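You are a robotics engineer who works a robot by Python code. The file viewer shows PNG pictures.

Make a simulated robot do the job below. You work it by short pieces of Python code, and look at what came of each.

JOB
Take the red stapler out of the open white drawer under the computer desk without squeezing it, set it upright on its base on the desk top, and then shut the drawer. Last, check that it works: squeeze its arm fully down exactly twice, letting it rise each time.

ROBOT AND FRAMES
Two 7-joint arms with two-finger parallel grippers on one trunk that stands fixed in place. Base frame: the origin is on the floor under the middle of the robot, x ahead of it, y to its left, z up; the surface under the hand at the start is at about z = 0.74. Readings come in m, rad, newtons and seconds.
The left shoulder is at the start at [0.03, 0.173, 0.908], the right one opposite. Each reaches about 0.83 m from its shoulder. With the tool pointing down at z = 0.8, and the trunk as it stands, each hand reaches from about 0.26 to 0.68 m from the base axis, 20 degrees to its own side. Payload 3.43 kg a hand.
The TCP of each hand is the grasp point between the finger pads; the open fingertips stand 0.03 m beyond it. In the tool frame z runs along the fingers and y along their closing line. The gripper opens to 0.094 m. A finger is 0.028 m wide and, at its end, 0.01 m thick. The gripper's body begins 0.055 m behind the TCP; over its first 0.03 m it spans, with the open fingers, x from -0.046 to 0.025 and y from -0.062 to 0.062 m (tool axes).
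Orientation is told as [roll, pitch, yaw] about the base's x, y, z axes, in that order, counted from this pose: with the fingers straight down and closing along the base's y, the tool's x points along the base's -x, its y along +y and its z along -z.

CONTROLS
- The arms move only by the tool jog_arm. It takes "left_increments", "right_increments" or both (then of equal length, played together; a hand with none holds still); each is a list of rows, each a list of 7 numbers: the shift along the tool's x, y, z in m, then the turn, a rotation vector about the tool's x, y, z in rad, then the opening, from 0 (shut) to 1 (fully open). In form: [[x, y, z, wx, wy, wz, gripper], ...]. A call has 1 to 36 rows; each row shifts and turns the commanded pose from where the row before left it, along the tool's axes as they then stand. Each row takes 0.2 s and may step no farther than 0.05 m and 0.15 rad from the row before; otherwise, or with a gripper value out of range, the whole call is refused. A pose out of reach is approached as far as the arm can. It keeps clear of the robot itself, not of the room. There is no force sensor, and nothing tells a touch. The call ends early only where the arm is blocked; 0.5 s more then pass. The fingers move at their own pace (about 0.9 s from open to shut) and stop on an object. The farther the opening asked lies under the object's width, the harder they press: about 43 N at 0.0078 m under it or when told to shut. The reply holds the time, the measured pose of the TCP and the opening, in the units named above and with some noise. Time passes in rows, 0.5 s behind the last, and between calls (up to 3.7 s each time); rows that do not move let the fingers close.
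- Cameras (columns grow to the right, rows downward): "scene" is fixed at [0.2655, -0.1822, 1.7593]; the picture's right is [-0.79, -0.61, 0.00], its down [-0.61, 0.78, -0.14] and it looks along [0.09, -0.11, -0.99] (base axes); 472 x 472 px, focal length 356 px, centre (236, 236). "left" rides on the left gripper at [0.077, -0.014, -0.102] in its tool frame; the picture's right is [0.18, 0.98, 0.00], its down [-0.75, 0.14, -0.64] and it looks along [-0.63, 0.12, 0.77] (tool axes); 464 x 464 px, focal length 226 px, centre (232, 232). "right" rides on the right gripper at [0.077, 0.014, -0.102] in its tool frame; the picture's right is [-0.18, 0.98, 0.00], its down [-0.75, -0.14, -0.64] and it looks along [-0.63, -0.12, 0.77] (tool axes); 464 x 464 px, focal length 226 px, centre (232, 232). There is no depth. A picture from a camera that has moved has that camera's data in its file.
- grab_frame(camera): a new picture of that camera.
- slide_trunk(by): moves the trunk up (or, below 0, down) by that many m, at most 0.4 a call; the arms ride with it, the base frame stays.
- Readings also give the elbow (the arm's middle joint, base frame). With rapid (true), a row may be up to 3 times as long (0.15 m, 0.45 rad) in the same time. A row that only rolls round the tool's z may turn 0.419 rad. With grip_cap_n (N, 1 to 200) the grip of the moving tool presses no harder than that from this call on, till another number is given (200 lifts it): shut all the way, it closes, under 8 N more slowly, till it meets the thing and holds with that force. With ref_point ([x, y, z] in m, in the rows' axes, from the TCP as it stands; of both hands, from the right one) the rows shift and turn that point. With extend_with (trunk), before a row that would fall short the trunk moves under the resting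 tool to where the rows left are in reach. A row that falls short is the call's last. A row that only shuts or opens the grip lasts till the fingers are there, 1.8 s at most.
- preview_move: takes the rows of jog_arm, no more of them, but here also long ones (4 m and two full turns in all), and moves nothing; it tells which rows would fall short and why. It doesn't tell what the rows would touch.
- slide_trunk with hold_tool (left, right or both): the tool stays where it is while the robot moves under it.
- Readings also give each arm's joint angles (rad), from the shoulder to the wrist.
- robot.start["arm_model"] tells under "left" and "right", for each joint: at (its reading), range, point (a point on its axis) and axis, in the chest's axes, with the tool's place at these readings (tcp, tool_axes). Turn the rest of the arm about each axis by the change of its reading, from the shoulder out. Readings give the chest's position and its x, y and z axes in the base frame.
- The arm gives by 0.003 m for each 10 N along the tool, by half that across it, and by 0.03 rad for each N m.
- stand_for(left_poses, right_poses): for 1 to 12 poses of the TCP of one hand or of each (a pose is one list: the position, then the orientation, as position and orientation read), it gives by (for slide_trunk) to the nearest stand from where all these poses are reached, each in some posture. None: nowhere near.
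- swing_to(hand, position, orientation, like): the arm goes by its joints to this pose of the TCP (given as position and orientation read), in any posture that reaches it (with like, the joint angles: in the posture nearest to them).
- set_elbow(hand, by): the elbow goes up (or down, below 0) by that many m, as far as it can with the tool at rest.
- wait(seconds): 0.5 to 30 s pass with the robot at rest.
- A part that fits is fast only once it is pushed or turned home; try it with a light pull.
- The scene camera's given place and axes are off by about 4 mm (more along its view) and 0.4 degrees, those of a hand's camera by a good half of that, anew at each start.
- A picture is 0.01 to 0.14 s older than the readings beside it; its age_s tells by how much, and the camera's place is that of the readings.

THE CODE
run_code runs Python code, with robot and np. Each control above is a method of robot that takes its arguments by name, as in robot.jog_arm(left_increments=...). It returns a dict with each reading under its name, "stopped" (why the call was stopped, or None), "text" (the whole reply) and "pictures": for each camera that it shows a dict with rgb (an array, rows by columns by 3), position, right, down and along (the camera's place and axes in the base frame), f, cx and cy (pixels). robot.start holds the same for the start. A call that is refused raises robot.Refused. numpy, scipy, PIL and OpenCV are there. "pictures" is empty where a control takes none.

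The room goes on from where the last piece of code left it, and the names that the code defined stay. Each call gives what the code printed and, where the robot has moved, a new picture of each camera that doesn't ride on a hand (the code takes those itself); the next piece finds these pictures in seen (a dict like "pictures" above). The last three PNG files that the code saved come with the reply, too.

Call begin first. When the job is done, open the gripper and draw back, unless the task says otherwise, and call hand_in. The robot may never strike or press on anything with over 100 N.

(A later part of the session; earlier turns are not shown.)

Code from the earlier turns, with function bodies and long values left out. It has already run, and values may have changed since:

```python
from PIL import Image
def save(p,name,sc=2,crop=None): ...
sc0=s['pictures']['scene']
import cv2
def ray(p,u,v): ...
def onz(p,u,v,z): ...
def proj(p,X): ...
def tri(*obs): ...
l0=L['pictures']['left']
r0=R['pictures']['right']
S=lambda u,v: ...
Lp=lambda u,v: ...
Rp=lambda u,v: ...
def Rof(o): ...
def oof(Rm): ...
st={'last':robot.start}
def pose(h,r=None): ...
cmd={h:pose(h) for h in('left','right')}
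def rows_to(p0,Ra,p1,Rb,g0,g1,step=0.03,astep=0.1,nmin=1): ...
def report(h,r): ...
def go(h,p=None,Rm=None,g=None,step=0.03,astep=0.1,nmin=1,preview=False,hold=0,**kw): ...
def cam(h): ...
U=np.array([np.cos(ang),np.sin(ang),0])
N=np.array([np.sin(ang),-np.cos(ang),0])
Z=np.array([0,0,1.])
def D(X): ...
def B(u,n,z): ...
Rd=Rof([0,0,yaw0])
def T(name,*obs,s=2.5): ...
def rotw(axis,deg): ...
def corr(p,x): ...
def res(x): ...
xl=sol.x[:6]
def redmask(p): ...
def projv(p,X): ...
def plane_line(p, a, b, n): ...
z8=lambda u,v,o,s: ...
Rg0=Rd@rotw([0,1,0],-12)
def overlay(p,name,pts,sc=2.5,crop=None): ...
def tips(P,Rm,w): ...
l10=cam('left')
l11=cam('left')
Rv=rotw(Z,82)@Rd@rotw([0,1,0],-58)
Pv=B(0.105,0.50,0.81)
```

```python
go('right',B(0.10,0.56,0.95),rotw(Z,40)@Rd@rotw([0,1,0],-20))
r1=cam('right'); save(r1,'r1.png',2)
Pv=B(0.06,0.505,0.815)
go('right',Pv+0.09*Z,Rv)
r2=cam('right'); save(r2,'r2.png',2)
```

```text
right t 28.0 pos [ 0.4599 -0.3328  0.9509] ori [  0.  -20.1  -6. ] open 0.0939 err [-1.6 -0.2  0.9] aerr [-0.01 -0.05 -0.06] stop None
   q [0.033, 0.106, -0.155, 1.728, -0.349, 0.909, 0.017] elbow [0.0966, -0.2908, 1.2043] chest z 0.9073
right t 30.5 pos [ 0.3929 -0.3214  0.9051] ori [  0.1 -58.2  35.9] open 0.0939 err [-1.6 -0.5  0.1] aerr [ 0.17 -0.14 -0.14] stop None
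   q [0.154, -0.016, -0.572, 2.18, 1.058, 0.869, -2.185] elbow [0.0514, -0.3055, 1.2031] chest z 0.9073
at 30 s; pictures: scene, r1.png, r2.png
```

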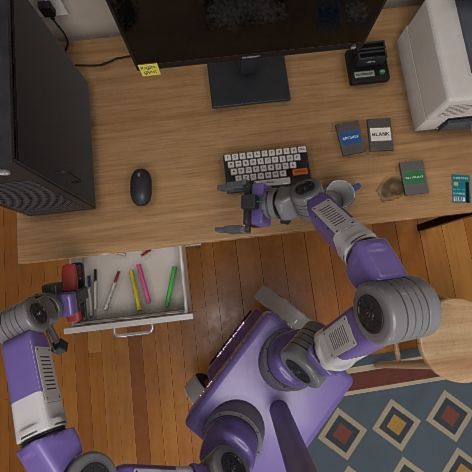

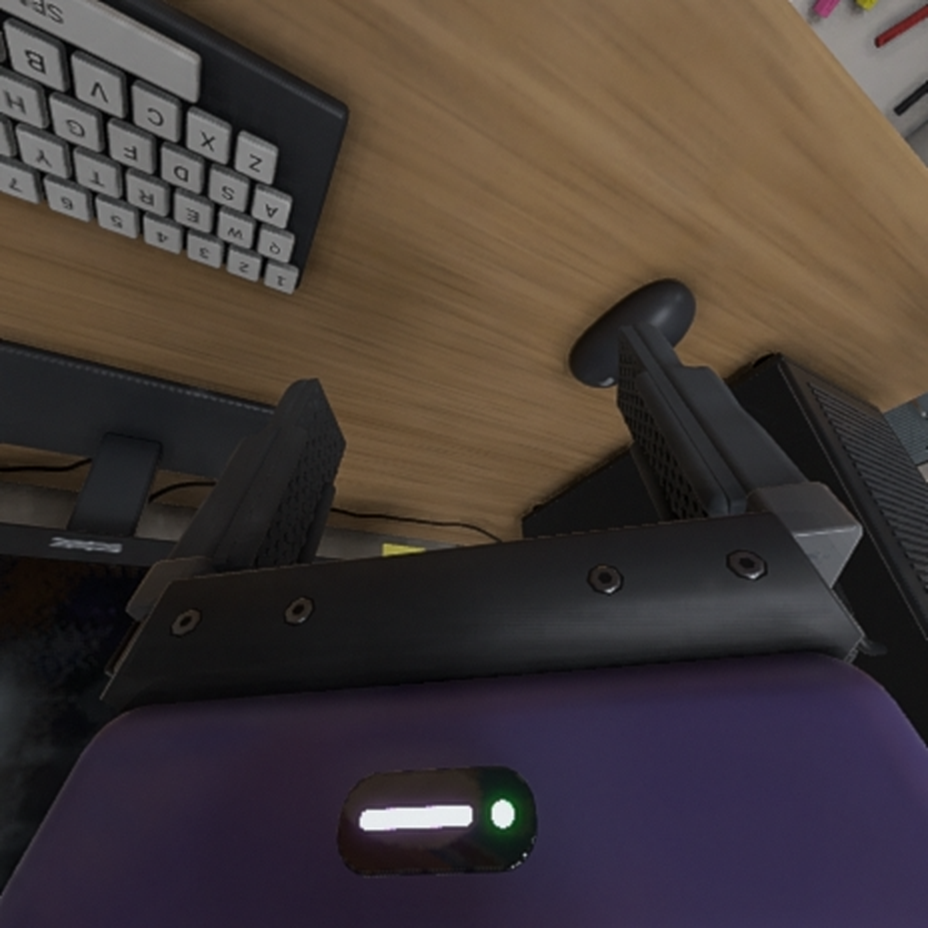

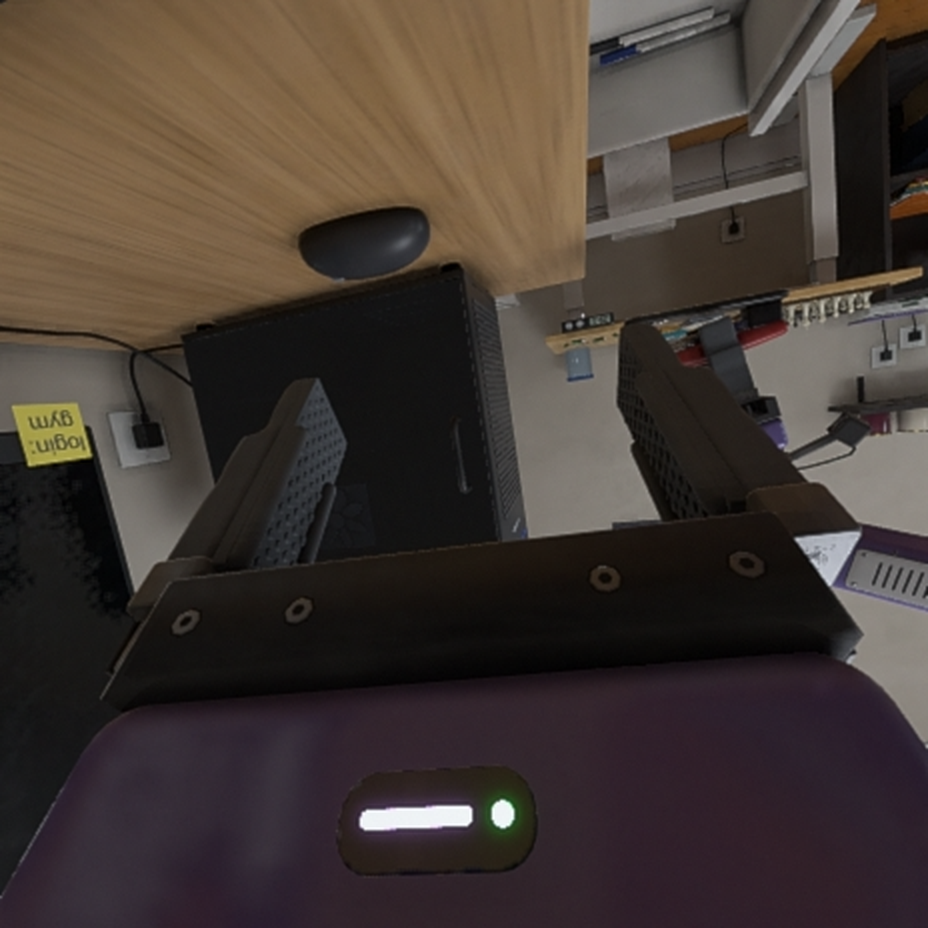

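```python
Rv=rotw(Z,73)@Rd@rotw([0,1,0],-58)
Pv=B(0.055,0.51,0.815)
go('right',Pv+0.045*Z,Rv)
go('left',B(0.28,0.42,0.88),step=0.025)
go('left',B(0.20,0.555,0.87),step=0.02,hold=1)
r3=cam('right')
def saveflip(p,name,sc=2.5,crop=None):
    im=Image.fromarray(np.asarray(p['rgb']).astype('uint8'))
    if crop: im=im.crop(crop)
    im.resize((int(im.width*sc),int(im.height*sc)),Image.LANCZOS).rotate(180).save(name)
save(r3,'r3.png',2.5)
l12=cam('left'); save(l12,'l12.png',2)
```

```text
right t 31.5 pos [ 0.3931 -0.3273  0.8595] ori [  0.1 -57.6  27.2] open 0.0939 err [-1.3  0.7 -0.5] aerr [-0.14  0.33  0.11] stop None
   q [0.183, 0.054, -0.593, 2.299, 1.346, 0.764, -2.438] elbow [0.073, -0.3111, 1.1991] chest z 0.9073
left t 33.8 pos [ 0.4939 -0.107   0.8811] ori [  0.1 -12.  -46. ] open 0.0398 err [ 0.5 -0.2  1.1] aerr [ 0.06 -0.02 -0.1 ] stop None
   q [-0.445, 0.798, 0.257, 1.339, -0.494, 1.073, 0.047] elbow [0.2541, 0.1295, 1.1363] chest z 0.9073
left t 35.8 pos [ 0.5256 -0.2394  0.8728] ori [  0.1 -12.1 -46. ] open 0.0398 err [-4.3 20.   2.8] aerr [ 0.01 -0.14 -0.08] stop None
   q [-0.702, 1.414, 0.244, 0.253, -0.487, 1.513, -0.051] elbow [0.2732, -0.0223, 0.9971] chest z 0.9073
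at 36 s; pictures: scene, r3.png, l12.png
```

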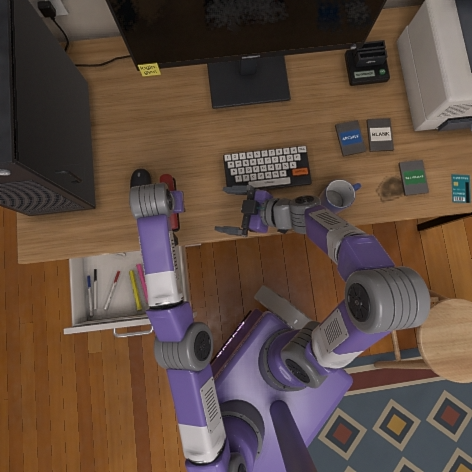

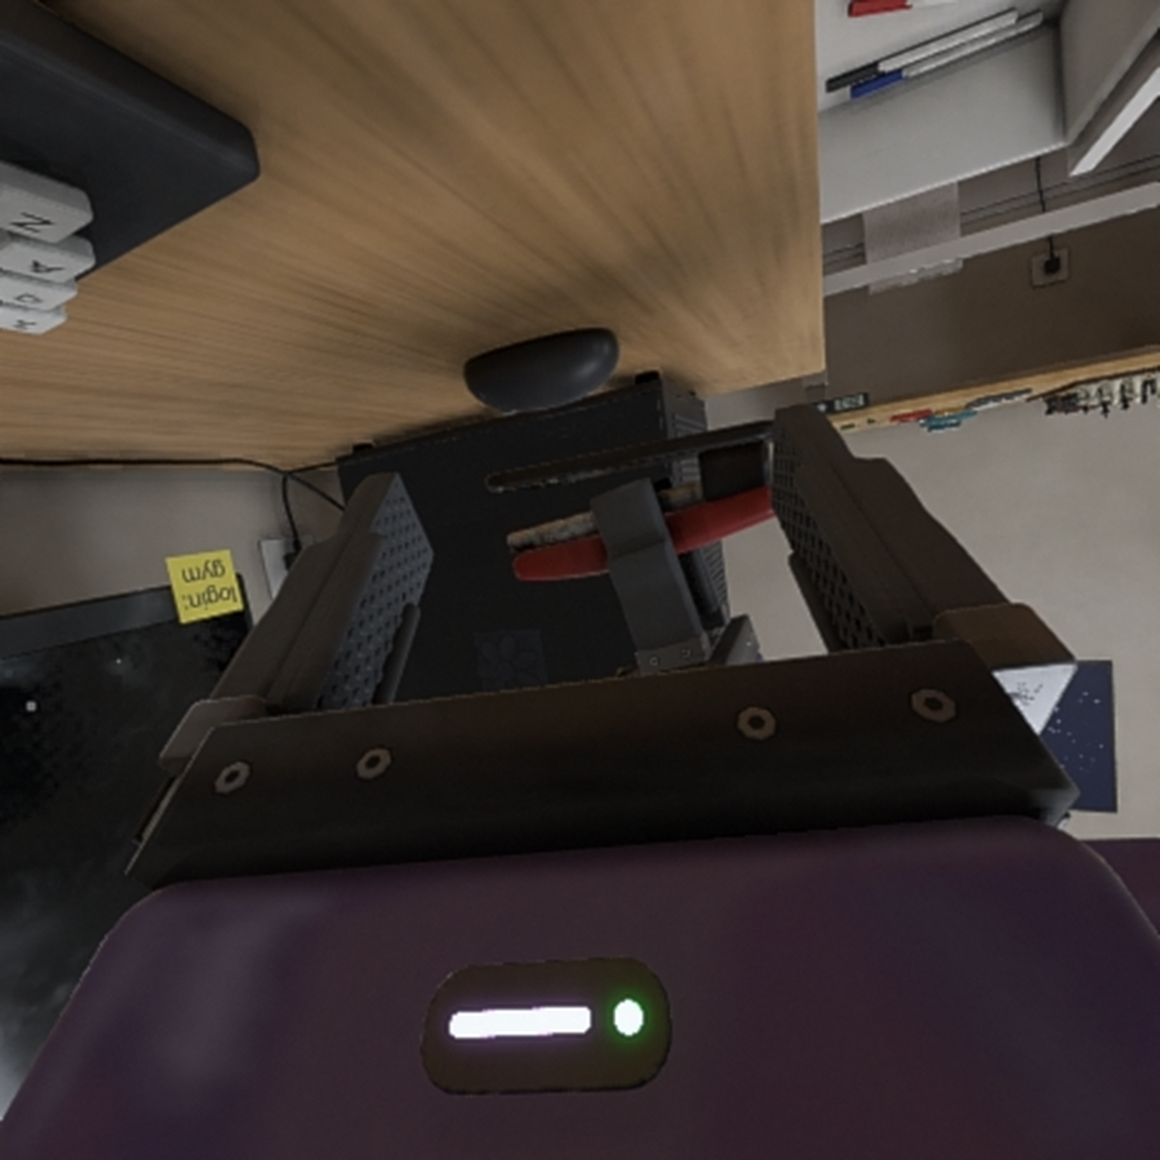

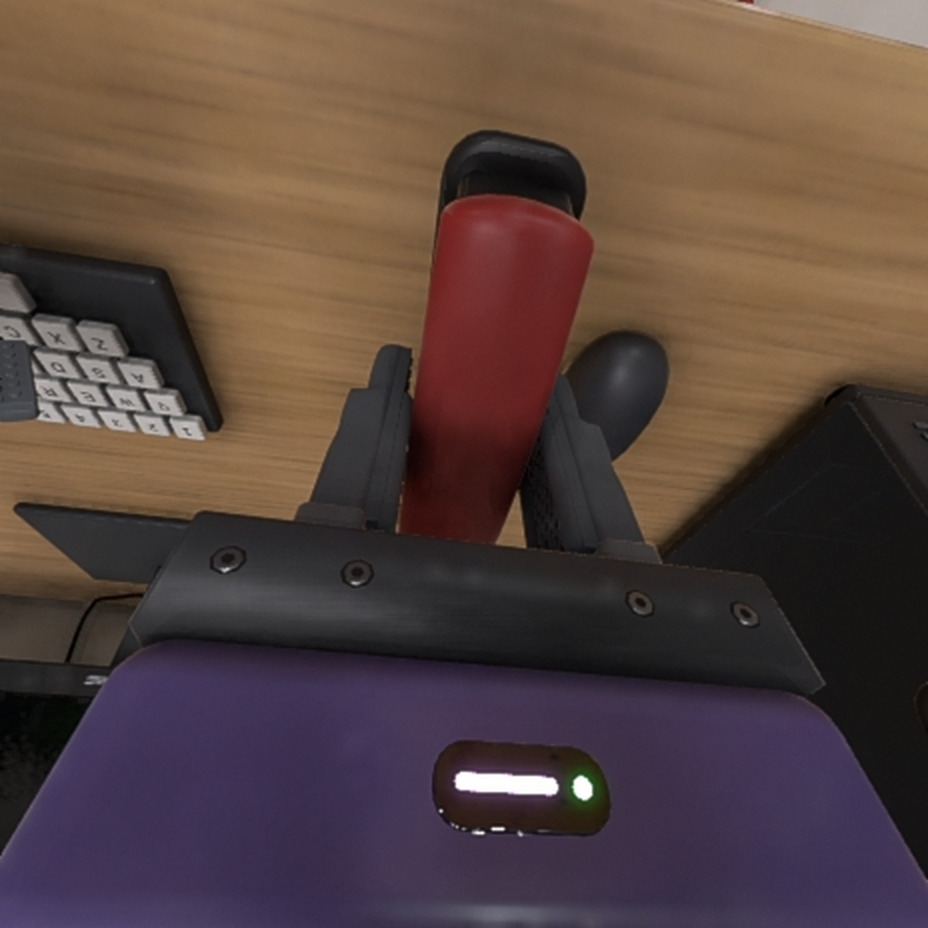

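```python
print(st['last']['text'])
pm=pose('left')[0]; pc=cmd['left'][0]
go('left',pc-0.02*N-0.02*Z,step=0.01,hold=1)
print(D(pose('left')[0]),D(pm),D(pc))
```

```text
time: 35.8
left_position: [0.5256, -0.2394, 0.8728]
left_orientation: [0.002, -0.211, -0.803]
left_opening: 0.0398
left_joint angles: [-0.702, 1.414, 0.244, 0.253, -0.487, 1.513, -0.051]
left_elbow: [0.2732, -0.0223, 0.9971]
left hand out of reach, approached as far as the arm can: row 8 (row 8: the arm is stretched; short by 0.019 m and 0.0 rad)
right_position: [0.3936, -0.3271, 0.8599]
right_orientation: [0.004, -1.008, 0.471]
right_opening: 0.0939
right_joint angles: [0.183, 0.052, -0.592, 2.299, 1.344, 0.763, -2.435]
right_elbow: [0.0717, -0.3085, 1.1997]
left joints allow a turn about the tool's z of: [2.967, -2.967]
trunk travel left (down, up): [-0.025, 0.385]
chest position: [0.0006, -0.0, 0.9073]
chest axes: [[1.0, 0.0, -0.0002], [0.0, 1.0, 0.0002], [0.0002, -0.0002, 1.0]]
left t 36.9 pos [ 0.5106 -0.2255  0.8529] ori [  0.  -11.9 -46. ] open 0.0398 err [-5.3 19.5  2.9] aerr [ 0.06  0.06 -0.11] stop None
   q [-0.613, 1.189, 0.293, 0.789, -0.548, 1.251, 0.094] elbow [0.2809, 0.0273, 1.0555] chest z 0.9093
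[0.2097 0.5173 0.8529] [0.2108 0.5377 0.8728] [0.2   0.555 0.87 ]
at 37 s; pictures: scene
```

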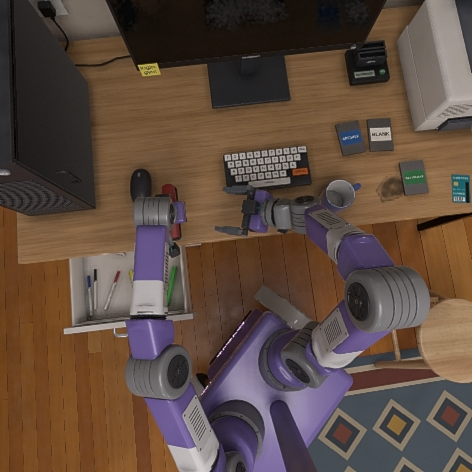

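```python
cmd['left']=(pose('left')[0]-0.001*Z,cmd['left'][1])
go('left',B(0.20,0.541,0.818),step=0.01,hold=1)
go('right',Pv-0.012*Z,Rv,step=0.015,hold=1)
r4=cam('right'); print(D(r4['position']))
def rect(p,u0,name=None,nr=(0.45,0.67),zr=(0.72,0.86),ppm=5000,grid=True):
    # picture laid on the upright plane u=u0; n runs to the right
    n=np.arange(nr[0],nr[1],1/ppm); z=np.arange(zr[1],zr[0],-1/ppm)
    X=u0*U+n[None,:,None]*N+z[:,None,None]*Z
    uu,vv=projv(p,X)
    im=cv2.remap(np.asarray(p['rgb']).astype('uint8'),(uu-.5).astype('float32'),(vv-.5).astype('float32'),cv2.INTER_CUBIC)
    im=(255*(im/255.)**0.6).astype('uint8')
    if grid:
        for zz in np.arange(np.ceil(zr[0]*100)/100,zr[1],0.01):
            y=int(round((zr[1]-zz)*ppm)); im[y:y+1,::6]=(0,255,255); cv2.putText(im,'%.2f'%zz,(0,y),0,0.45,(255,255,0),1)
        for nn in np.arange(np.ceil(nr[0]*50)/50,nr[1],0.02):
            x=int(round((nn-nr[0])*ppm)); im[::8,x:x+1]=(0,255,255); cv2.putText(im,'%.2f'%nn,(x,12),0,0.45,(255,255,0),1)
    if name: Image.fromarray(im).save(name)
    return im
rect(r4,0.181,'r4r.png'); save(r4,'r4.png',2)
```

```text
left t 38.2 pos [ 0.5207 -0.2484  0.8186] ori [  0.  -11.9 -46.1] open 0.0398 err [0.6 0.9 0.6] aerr [ 0.06  0.06 -0.22] stop None
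   q [-0.644, 1.353, 0.286, 0.579, -0.548, 1.283, 0.058] elbow [0.2817, -0.0035, 1.0113] chest z 0.9093
right t 39.4 pos [ 0.3945 -0.328   0.8034] ori [  0.3 -57.8  27. ] open 0.0939 err [ 0.1 -0.   0.4] aerr [0.02 0.29 0.13] stop None
   q [0.264, 0.255, -0.599, 2.32, 1.56, 0.873, -2.723] elbow [0.1298, -0.3249, 1.1786] chest z 0.9093
[-0.0646  0.4591  0.7913]
at 39 s; pictures: scene, r4r.png, r4.png
```

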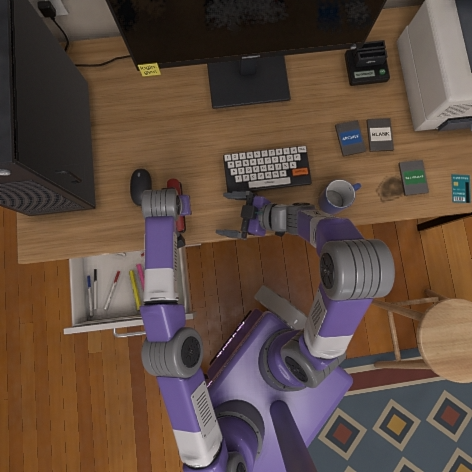

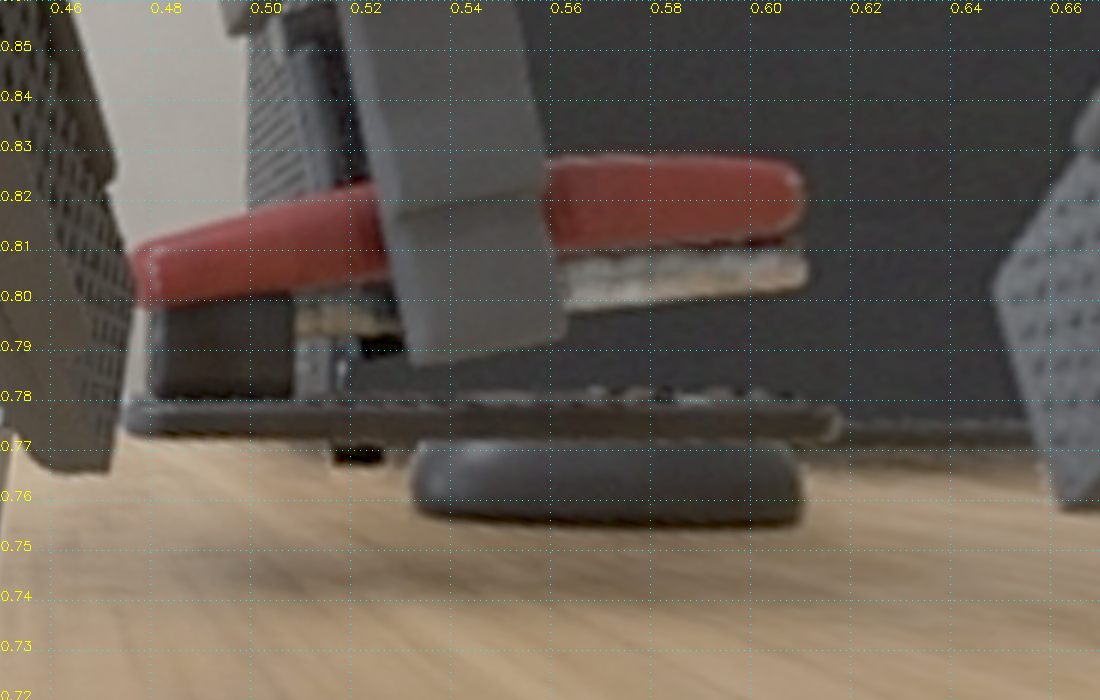

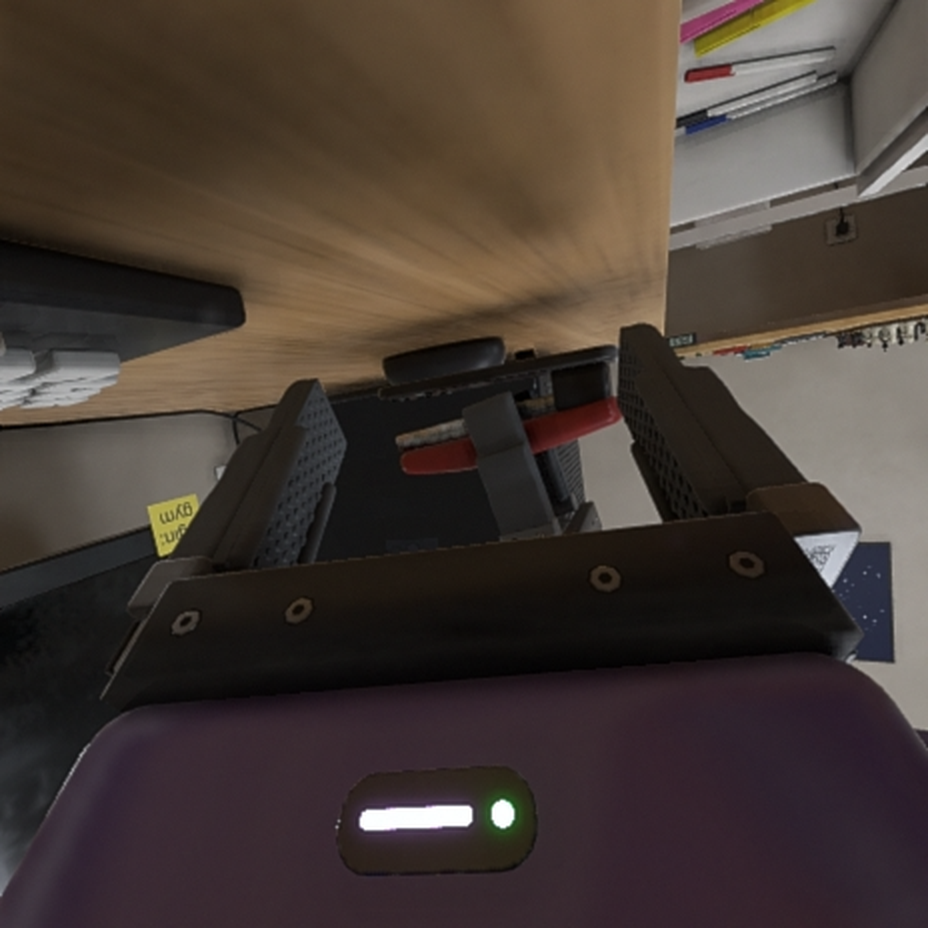

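```python
# desk height: match the wood grain between views over a range of heights
from scipy.ndimage import gaussian_filter
def top(p,z,ur,nr,ppm=1000):
    u=np.arange(ur[0],ur[1],1/ppm); n=np.arange(nr[0],nr[1],1/ppm)
    X=u[None,:,None]*U+n[:,None,None]*N+z*Z
    uu,vv=projv(p,X)
    g=np.asarray(p['rgb']).astype('float32').mean(2)
    return cv2.remap(g,(uu-.5).astype('float32'),(vv-.5).astype('float32'),cv2.INTER_LINEAR)
def hp(a): return gaussian_filter(a,1)-gaussian_filter(a,6)
def match(a,b,ur,nr):
    zs=np.arange(0.725,0.756,0.001);c=[np.corrcoef(hp(top(a,z,ur,nr)).ravel(),hp(top(b,z,ur,nr)).ravel())[0,1] for z in zs]
    return round(zs[int(np.argmax(c))],3),round(max(c),2)
print('r0 r3',match(r0,r3,(0.08,0.2),(0.47,0.62)))
print('r1 r3',match(r1,r3,(0.08,0.2),(0.47,0.62)))
print('r0 r2',match(r0,r2,(0.10,0.25),(0.47,0.66)))
print('r1 r2',match(r1,r2,(0.10,0.25),(0.47,0.66)))
print('r0 l12',match(r0,corr(l12,xl),(0.08,0.17),(0.47,0.6)))
print('r3 l12',match(r3,corr(l12,xl),(0.08,0.17),(0.47,0.6)))
print('r3 r4',match(r3,r4,(0.0,0.1),(0.47,0.56)))
X,e=tri((r4,238/2,288/2),(r3,248/2.5,130/2.5),(l12,163/2,267/2));print('kbd bottom corner',D(X),e)
X,e=tri((r2,585/2,277/2),(r3,825/2.5,372/2.5),(l0,447/2,533/2),S(46,659));print('desk corner',D(X),e)
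# desk's top edge from several views
def edge(p,a,b,s): 
    o,d1=ray(p,a[0]/s,a[1]/s);_,d2=ray(p,b[0]/s,b[1]/s);m=D(np.cross(d1,d2));o=D(o)
    return m[1],m[2],m@o-m[0]*0.25
E=[edge(r0,(587,0),(928,381),2),edge(r1,(790,0),(928,165),2),edge(r2,(589,0),(585,277),2),edge(r3,(815,0),(825,372),2.5),edge(r4,(681,0),(665,330),2),edge(sc0,(46,659),(600,598),2.5),edge(corr(l12,xl),(740,0),(928,47),2)]
E=np.array([np.array(e)/np.hypot(e[0],e[1]) for e in E]);x=np.linalg.lstsq(E[:,:2],E[:,2],rcond=None)[0];print('edge n,z',x,E[:,:2]@x-E[:,2])
```

```text
r0 r3 (np.float64(0.736), np.float64(0.37))
r1 r3 (np.float64(0.74), np.float64(0.1))
r0 r2 (np.float64(0.739), np.float64(0.24))
r1 r2 (np.float64(0.737), np.float64(0.1))
r0 l12 (np.float64(0.742), np.float64(0.26))
r3 l12 (np.float64(0.741), np.float64(0.16))
r3 r4 (np.float64(0.74), np.float64(0.08))
kbd bottom corner [0.0584 0.5874 0.7395] [0.0008 0.0009 0.0016]
desk corner [0.6706 0.4417 0.7376] [0.0021 0.0038 0.01   0.0095]
edge n,z [0.4474 0.746 ] [-0.0004  0.0006 -0.0005  0.0002  0.0001  0.001   0.0011]
at 39 s; pictures: none, as the robot has not moved
```

```python
def meas(h,k=3):
    ps=[]
    for i in range(k):
        r=robot.wait(seconds=0.5); st['last']=r; ps.append(r[h+'_position']+r[h+'_orientation'])
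    m=np.mean(ps,0); print('  cmd',D(cmd[h][0]),'meas',D(m[:3]),'dz mm',round((m[2]-cmd[h][0][2])*1000,1),'ori',np.round(np.degrees(m[3:]),2)); return m
ims=[]
go('left',B(0.20,0.543,0.797),step=0.006); meas('left')
for z in (0.791,0.7885):
    go('left',B(0.20,0.543,z),step=0.002); meas('left')
    ims.append(rect(cam('right'),0.181,zr=(0.73,0.82)))
Image.fromarray(np.vstack(ims)).save('a.png')
save(cam('left'),'l.png',2)
```

```text
left t 40.7 pos [ 0.5216 -0.2491  0.7997] ori [  0.  -12.1 -46. ] open 0.0398 err [0.1 1.7 2.7] aerr [-0.06 -0.06 -0.05] stop None
   q [-0.635, 1.372, 0.278, 0.606, -0.552, 1.239, 0.066] elbow [0.2843, -0.0035, 1.005] chest z 0.9093
  cmd [0.2   0.543 0.797] meas [0.2012 0.542  0.7998] dz mm 2.8 ori [  0.   -12.09 -45.95]
left t 43.4 pos [ 0.5224 -0.2506  0.792 ] ori [  0.  -12.1 -46. ] open 0.0398 err [0.9 0.2 1. ] aerr [-0.06 -0.06 -0.05] stop None
   q [-0.632, 1.381, 0.276, 0.609, -0.552, 1.227, 0.066] elbow [0.2844, -0.0018, 1.0018] chest z 0.9093
  cmd [0.2   0.543 0.791] meas [0.2008 0.5435 0.7923] dz mm 1.3 ori [  0.   -12.09 -45.95]
left t 45.6 pos [ 0.5229 -0.2501  0.7895] ori [  0.  -12.1 -46. ] open 0.0398 err [1.4 0.7 1. ] aerr [-0.06 -0.06 -0.05] stop None
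   q [-0.628, 1.379, 0.274, 0.621, -0.552, 1.218, 0.068] elbow [0.2838, -0.0034, 1.0021] chest z 0.9093
  cmd [0.2    0.543  0.7885] meas [0.2012 0.5436 0.7895] dz mm 1.0 ori [  0.   -12.09 -45.95]
at 47 s; pictures: scene, a.png, l.png
```

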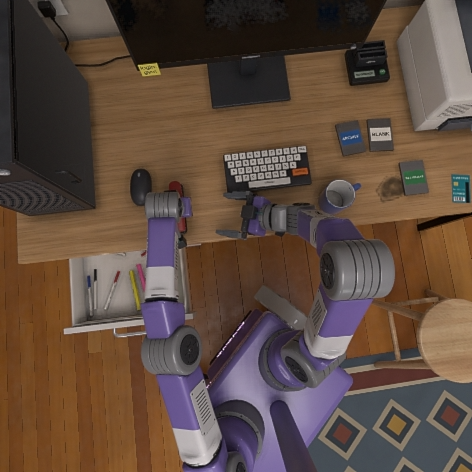

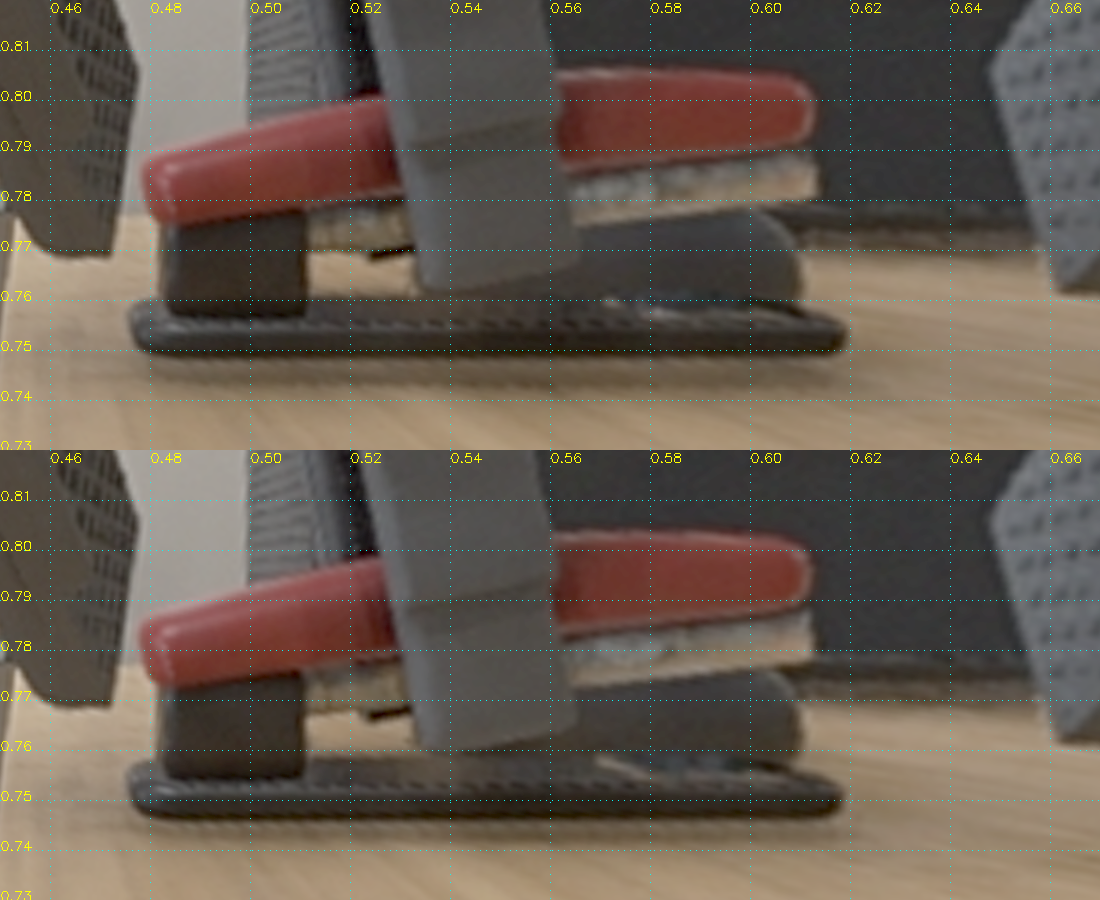

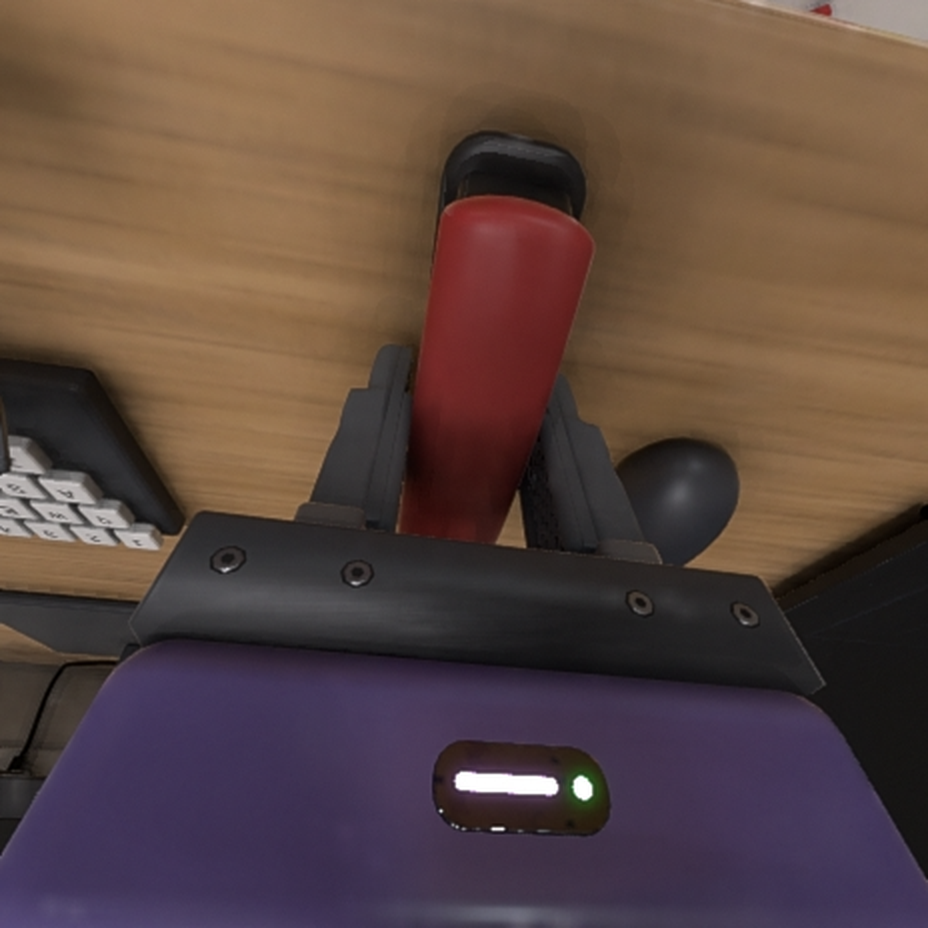

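```python
rfix=cam('right')
def rr(p=None,**k):
    q=dict(rfix); q['rgb']=(p or cam('right'))['rgb']; return rect(q,0.181,zr=(0.73,0.82),**k)
def edge_z(im,n0,n1,z0,z1):
    a=im[int((0.82-z1)*5000):int((0.82-z0)*5000),int((n0-0.45)*5000):int((n1-0.45)*5000)].astype(float).mean((1,2))
    g=np.abs(np.diff(gaussian_filter(a,2))); i=np.argmax(g); w=g[max(i-5,0):i+6]; 
    return round(z1-((np.arange(max(i-5,0),max(i-5,0)+len(w))@w)/w.sum()+.5)/5000,4)
def state():
    im=rr(grid=False); print('  base rear',edge_z(im,.485,.505,.735,.752),'base front',edge_z(im,.59,.61,.735,.752),'arm top',edge_z(im,.58,.6,.792,.812)); return im
ims=[state()]
for z in (0.787,0.7855):
    go('left',B(0.20,0.543,z),step=0.002); meas('left',2); ims.append(state())
Image.fromarray(np.vstack(ims)).save('a.png')
```

```text
base rear 0.7456 base front 0.7459 arm top 0.8033
left t 47.6 pos [ 0.5216 -0.2491  0.7893] ori [ -0.1 -12.  -46.1] open 0.0398 err [0.1 1.7 2.3] aerr [-0.02  0.06 -0.24] stop None
   q [-0.628, 1.381, 0.274, 0.62, -0.552, 1.216, 0.068] elbow [0.2861, -0.0036, 1.0024] chest z 0.9093
  cmd [0.2   0.543 0.787] meas [0.2013 0.542  0.7893] dz mm 2.3 ori [  0.06 -11.97 -45.89]
  base rear 0.7449 base front 0.7453 arm top 0.8027
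left t 49.1 pos [ 0.5208 -0.2503  0.7887] ori [  0.1 -12.  -45.9] open 0.0398 err [-0.7  0.5  3.2] aerr [ 0.06 -0.02  0.02] stop None
   q [-0.63, 1.381, 0.274, 0.623, -0.552, 1.213, 0.072] elbow [0.2861, -0.0037, 1.0015] chest z 0.9094
  cmd [0.2    0.543  0.7855] meas [0.1998 0.5421 0.7886] dz mm 3.1 ori [  0.06 -11.92 -45.89]
  base rear 0.7437 base front 0.7437 arm top 0.8014
at 50 s; pictures: scene, a.png
```

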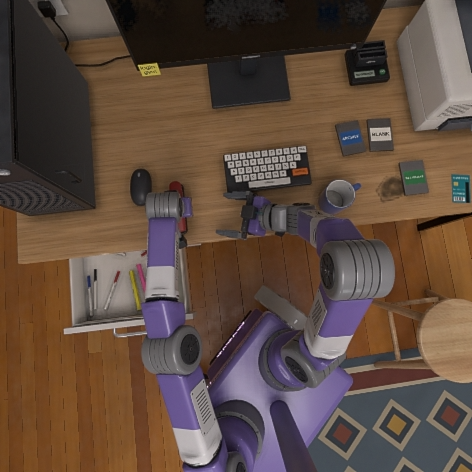

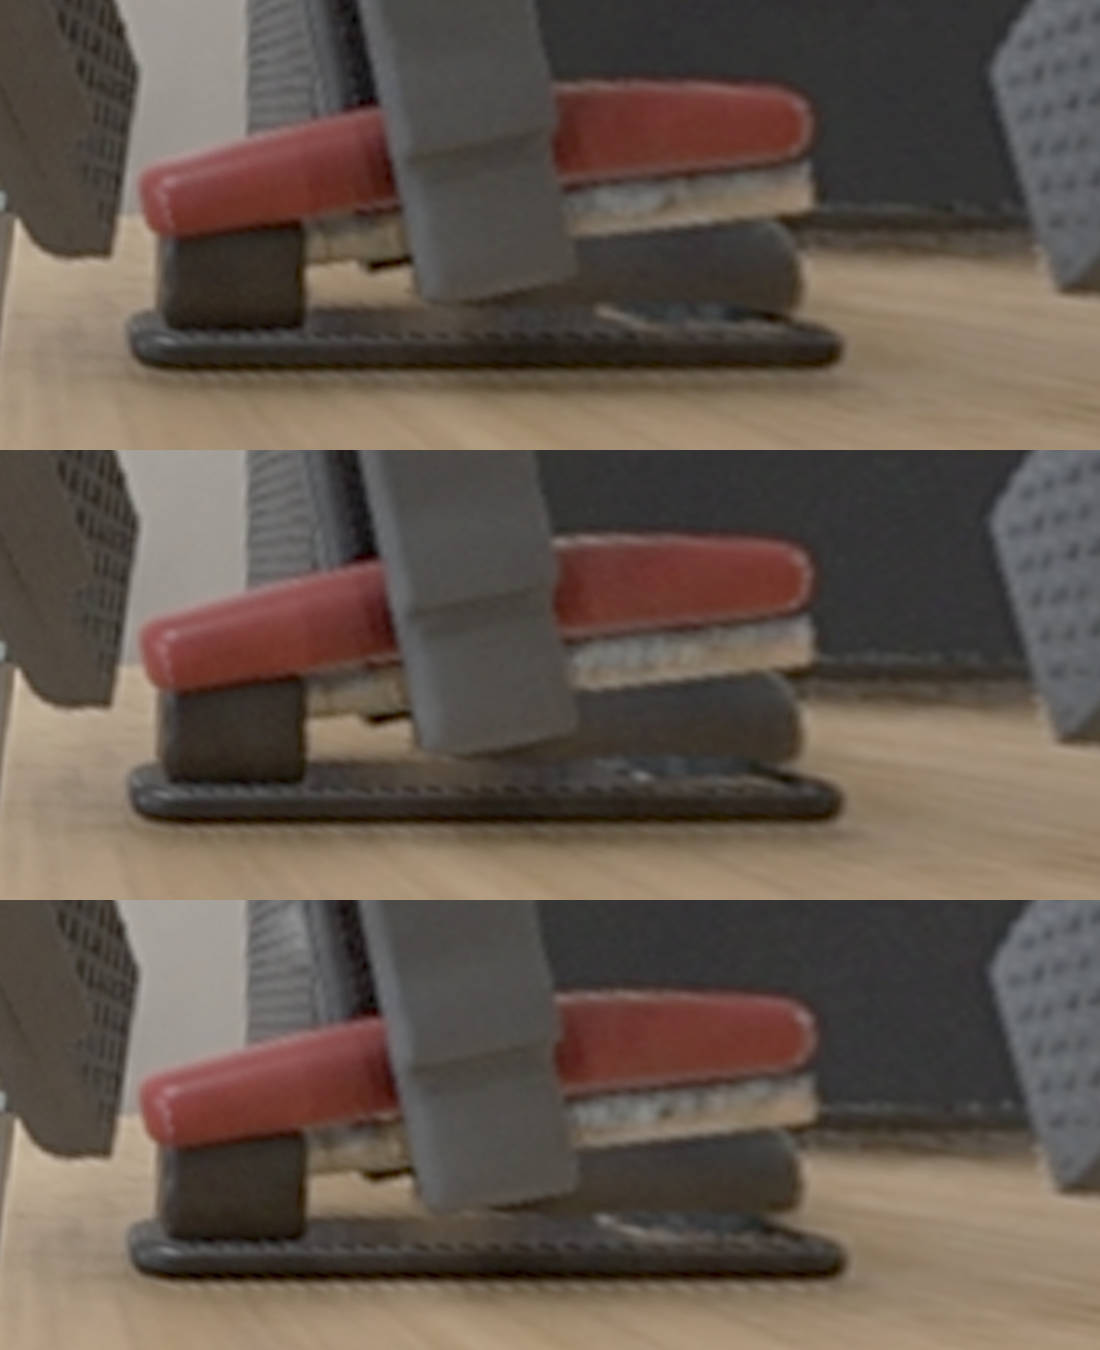

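```python
ims=[]
for z in (0.7842,0.783):
    go('left',B(0.20,0.543,z),step=0.002); meas('left',2); ims.append(state())
Image.fromarray(np.vstack(ims)).save('a.png')
```

```text
left t 50.3 pos [ 0.5208 -0.2502  0.7886] ori [  0.1 -12.  -45.9] open 0.0398 err [-0.7  0.6  4.4] aerr [ 0.06 -0.02  0.02] stop None
   q [-0.63, 1.382, 0.274, 0.621, -0.552, 1.215, 0.07] elbow [0.2861, -0.0037, 1.0015] chest z 0.9094
  cmd [0.2    0.543  0.7842] meas [0.1999 0.542  0.7885] dz mm 4.3 ori [ -0.06 -11.86 -45.89]
  base rear 0.7436 base front 0.7435 arm top 0.8011
left t 51.6 pos [ 0.5207 -0.2502  0.7884] ori [ -0.1 -11.9 -45.9] open 0.0398 err [-0.8  0.6  5.4] aerr [ 0.06  0.14 -0.01] stop None
   q [-0.63, 1.384, 0.274, 0.616, -0.552, 1.218, 0.068] elbow [0.2863, -0.0041, 1.0012] chest z 0.9094
  cmd [0.2   0.543 0.783] meas [0.1998 0.5419 0.7884] dz mm 5.4 ori [ -0.11 -11.89 -45.87]
  base rear 0.7435 base front 0.7433 arm top 0.8009
at 53 s; pictures: scene, a.png
```

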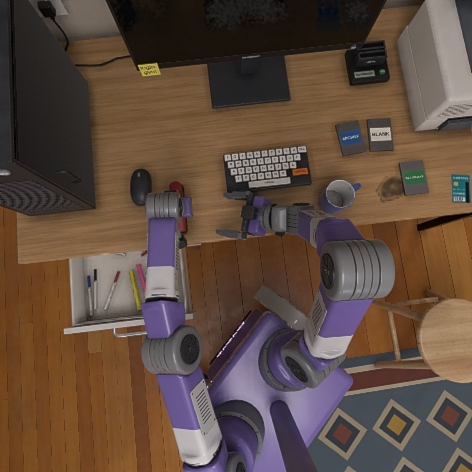

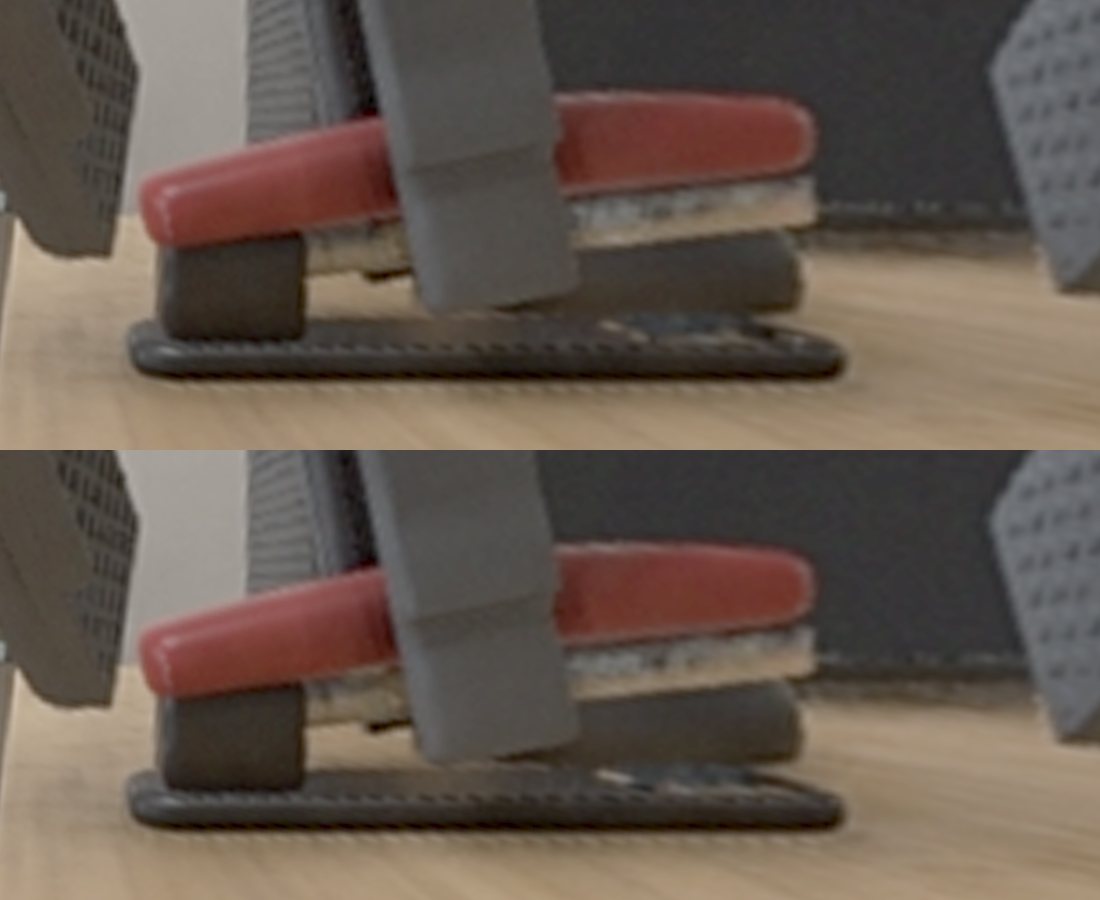

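```python
go('left',B(0.20,0.543,0.7856),step=0.002,hold=1)
ims=[state()]
go('left',g=0.5,hold=2)
go('left',g=0.8,hold=1)
ims.append(state())
go('left',cmd['left'][0]-0.08*Rg0[:,2],step=0.015)
ims.append(state())
Image.fromarray(np.vstack(ims)).save('a.png')
l13=cam('left'); save(l13,'l.png',2)
```

```text
left t 53.3 pos [ 0.5204 -0.25    0.7885] ori [  0.1 -11.9 -46. ] open 0.0398 err [-1.1  0.8  2.9] aerr [ 0.14  0.06 -0.04] stop None
   q [-0.63, 1.381, 0.274, 0.625, -0.552, 1.215, 0.072] elbow [0.287, -0.002, 1.0043] chest z 0.9093
  base rear 0.7436 base front 0.7435 arm top 0.8011
left t 54.3 pos [ 0.5208 -0.2499  0.7864] ori [  0.1 -11.9 -46. ] open 0.047 err [-0.7  0.9  0.8] aerr [ 0.18  0.02 -0.03] stop None
   q [-0.628, 1.381, 0.274, 0.627, -0.552, 1.213, 0.072] elbow [0.287, -0.002, 1.0043] chest z 0.9093
left t 55.5 pos [ 0.5216 -0.2504  0.7878] ori [  0.1 -11.9 -46. ] open 0.0758 err [0.1 0.4 2.2] aerr [ 0.18  0.02 -0.03] stop None
   q [-0.63, 1.381, 0.274, 0.625, -0.552, 1.215, 0.072] elbow [0.2857, -0.0032, 1.0017] chest z 0.9093
  base rear 0.7435 base front 0.7433 arm top 0.8005
left t 57.1 pos [ 0.5091 -0.2378  0.8658] ori [  0.1 -11.9 -46. ] open 0.0758 err [-0.8  1.   1.9] aerr [ 0.18  0.02 -0.03] stop None
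   q [-0.654, 1.244, 0.281, 0.646, -0.525, 1.332, 0.068] elbow [0.2728, 0.0075, 1.0435] chest z 0.9093
  base rear 0.7434 base front 0.7433 arm top 0.8004
at 57 s; pictures: scene, a.png, l.png
```

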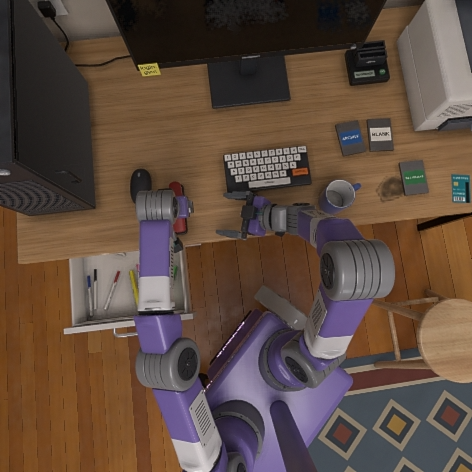

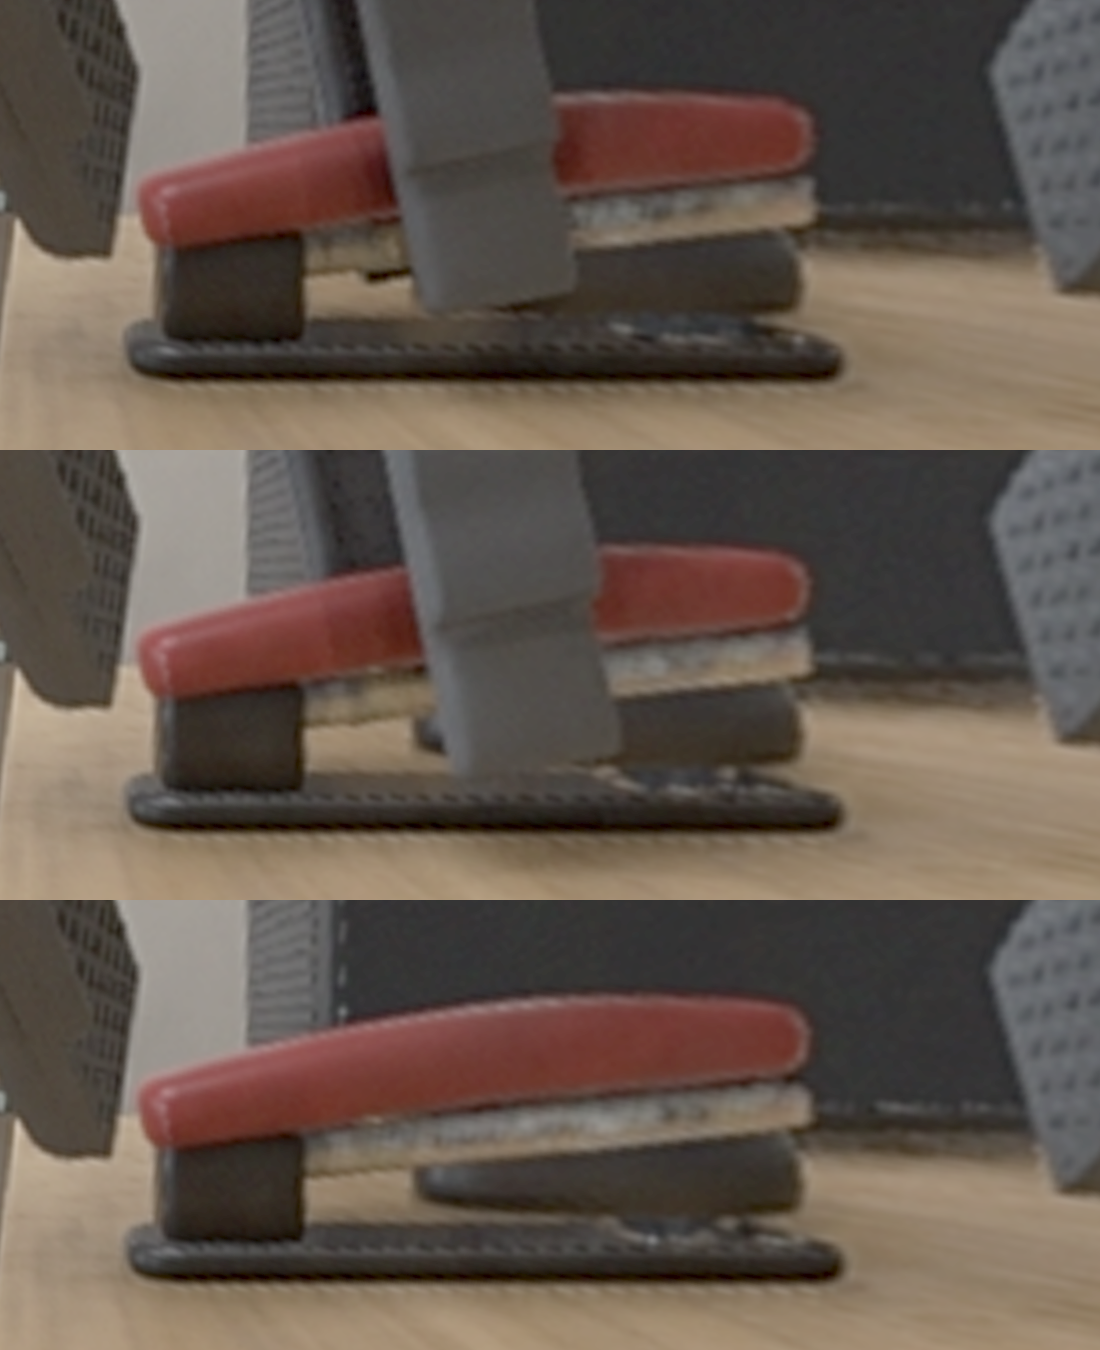

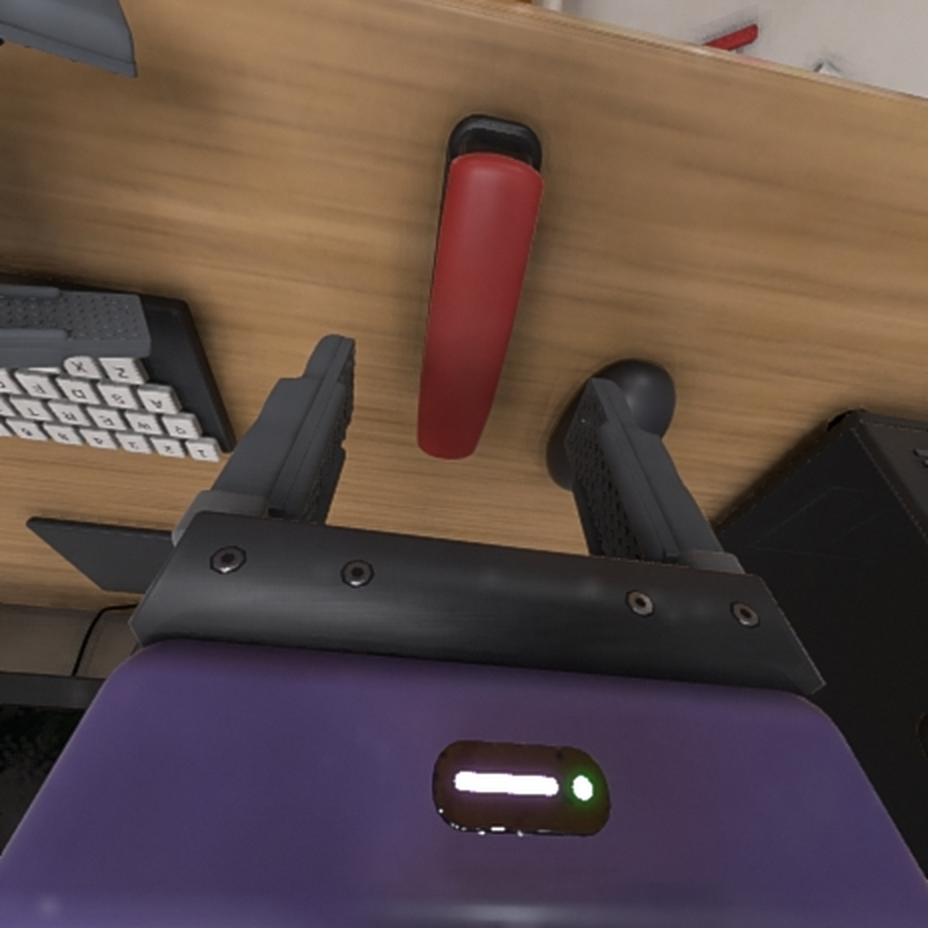

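```python
go('left',B(0.34,0.33,0.88),step=0.03)
l14=cam('left'); save(l14,'l14.png',2)
Rp_=Rd@rotw([0,1,0],-45)
go('left',B(0.40,0.17,0.73),Rp_,preview=True)
go('left',B(0.40,0.17,0.73),Rp_,step=0.025)
l15=cam('left'); save(l15,'l15.png',2.5)
```

```text
left t 59.4 pos [0.473  0.0013 0.8816] ori [ -0.1 -12.1 -46. ] open 0.0758 err [-0.8  1.7  1.6] aerr [-0.14 -0.06 -0.06] stop None
   q [-0.234, 0.546, 0.276, 1.663, -0.473, 0.958, -0.082] elbow [0.2178, 0.2102, 1.1697] chest z 0.9093
every row is in reach
left t 61.8 pos [0.407  0.1574 0.7329] ori [  0.4 -44.9 -46.3] open 0.0758 err [1.4 1.1 2.9] aerr [ 0.25 -0.15 -0.11] stop None
   q [0.923, 0.548, 0.674, 2.403, -0.637, -0.141, -0.646] elbow [0.1646, 0.3918, 1.1059] chest z 0.9094
at 62 s; pictures: scene, l14.png, l15.png
```

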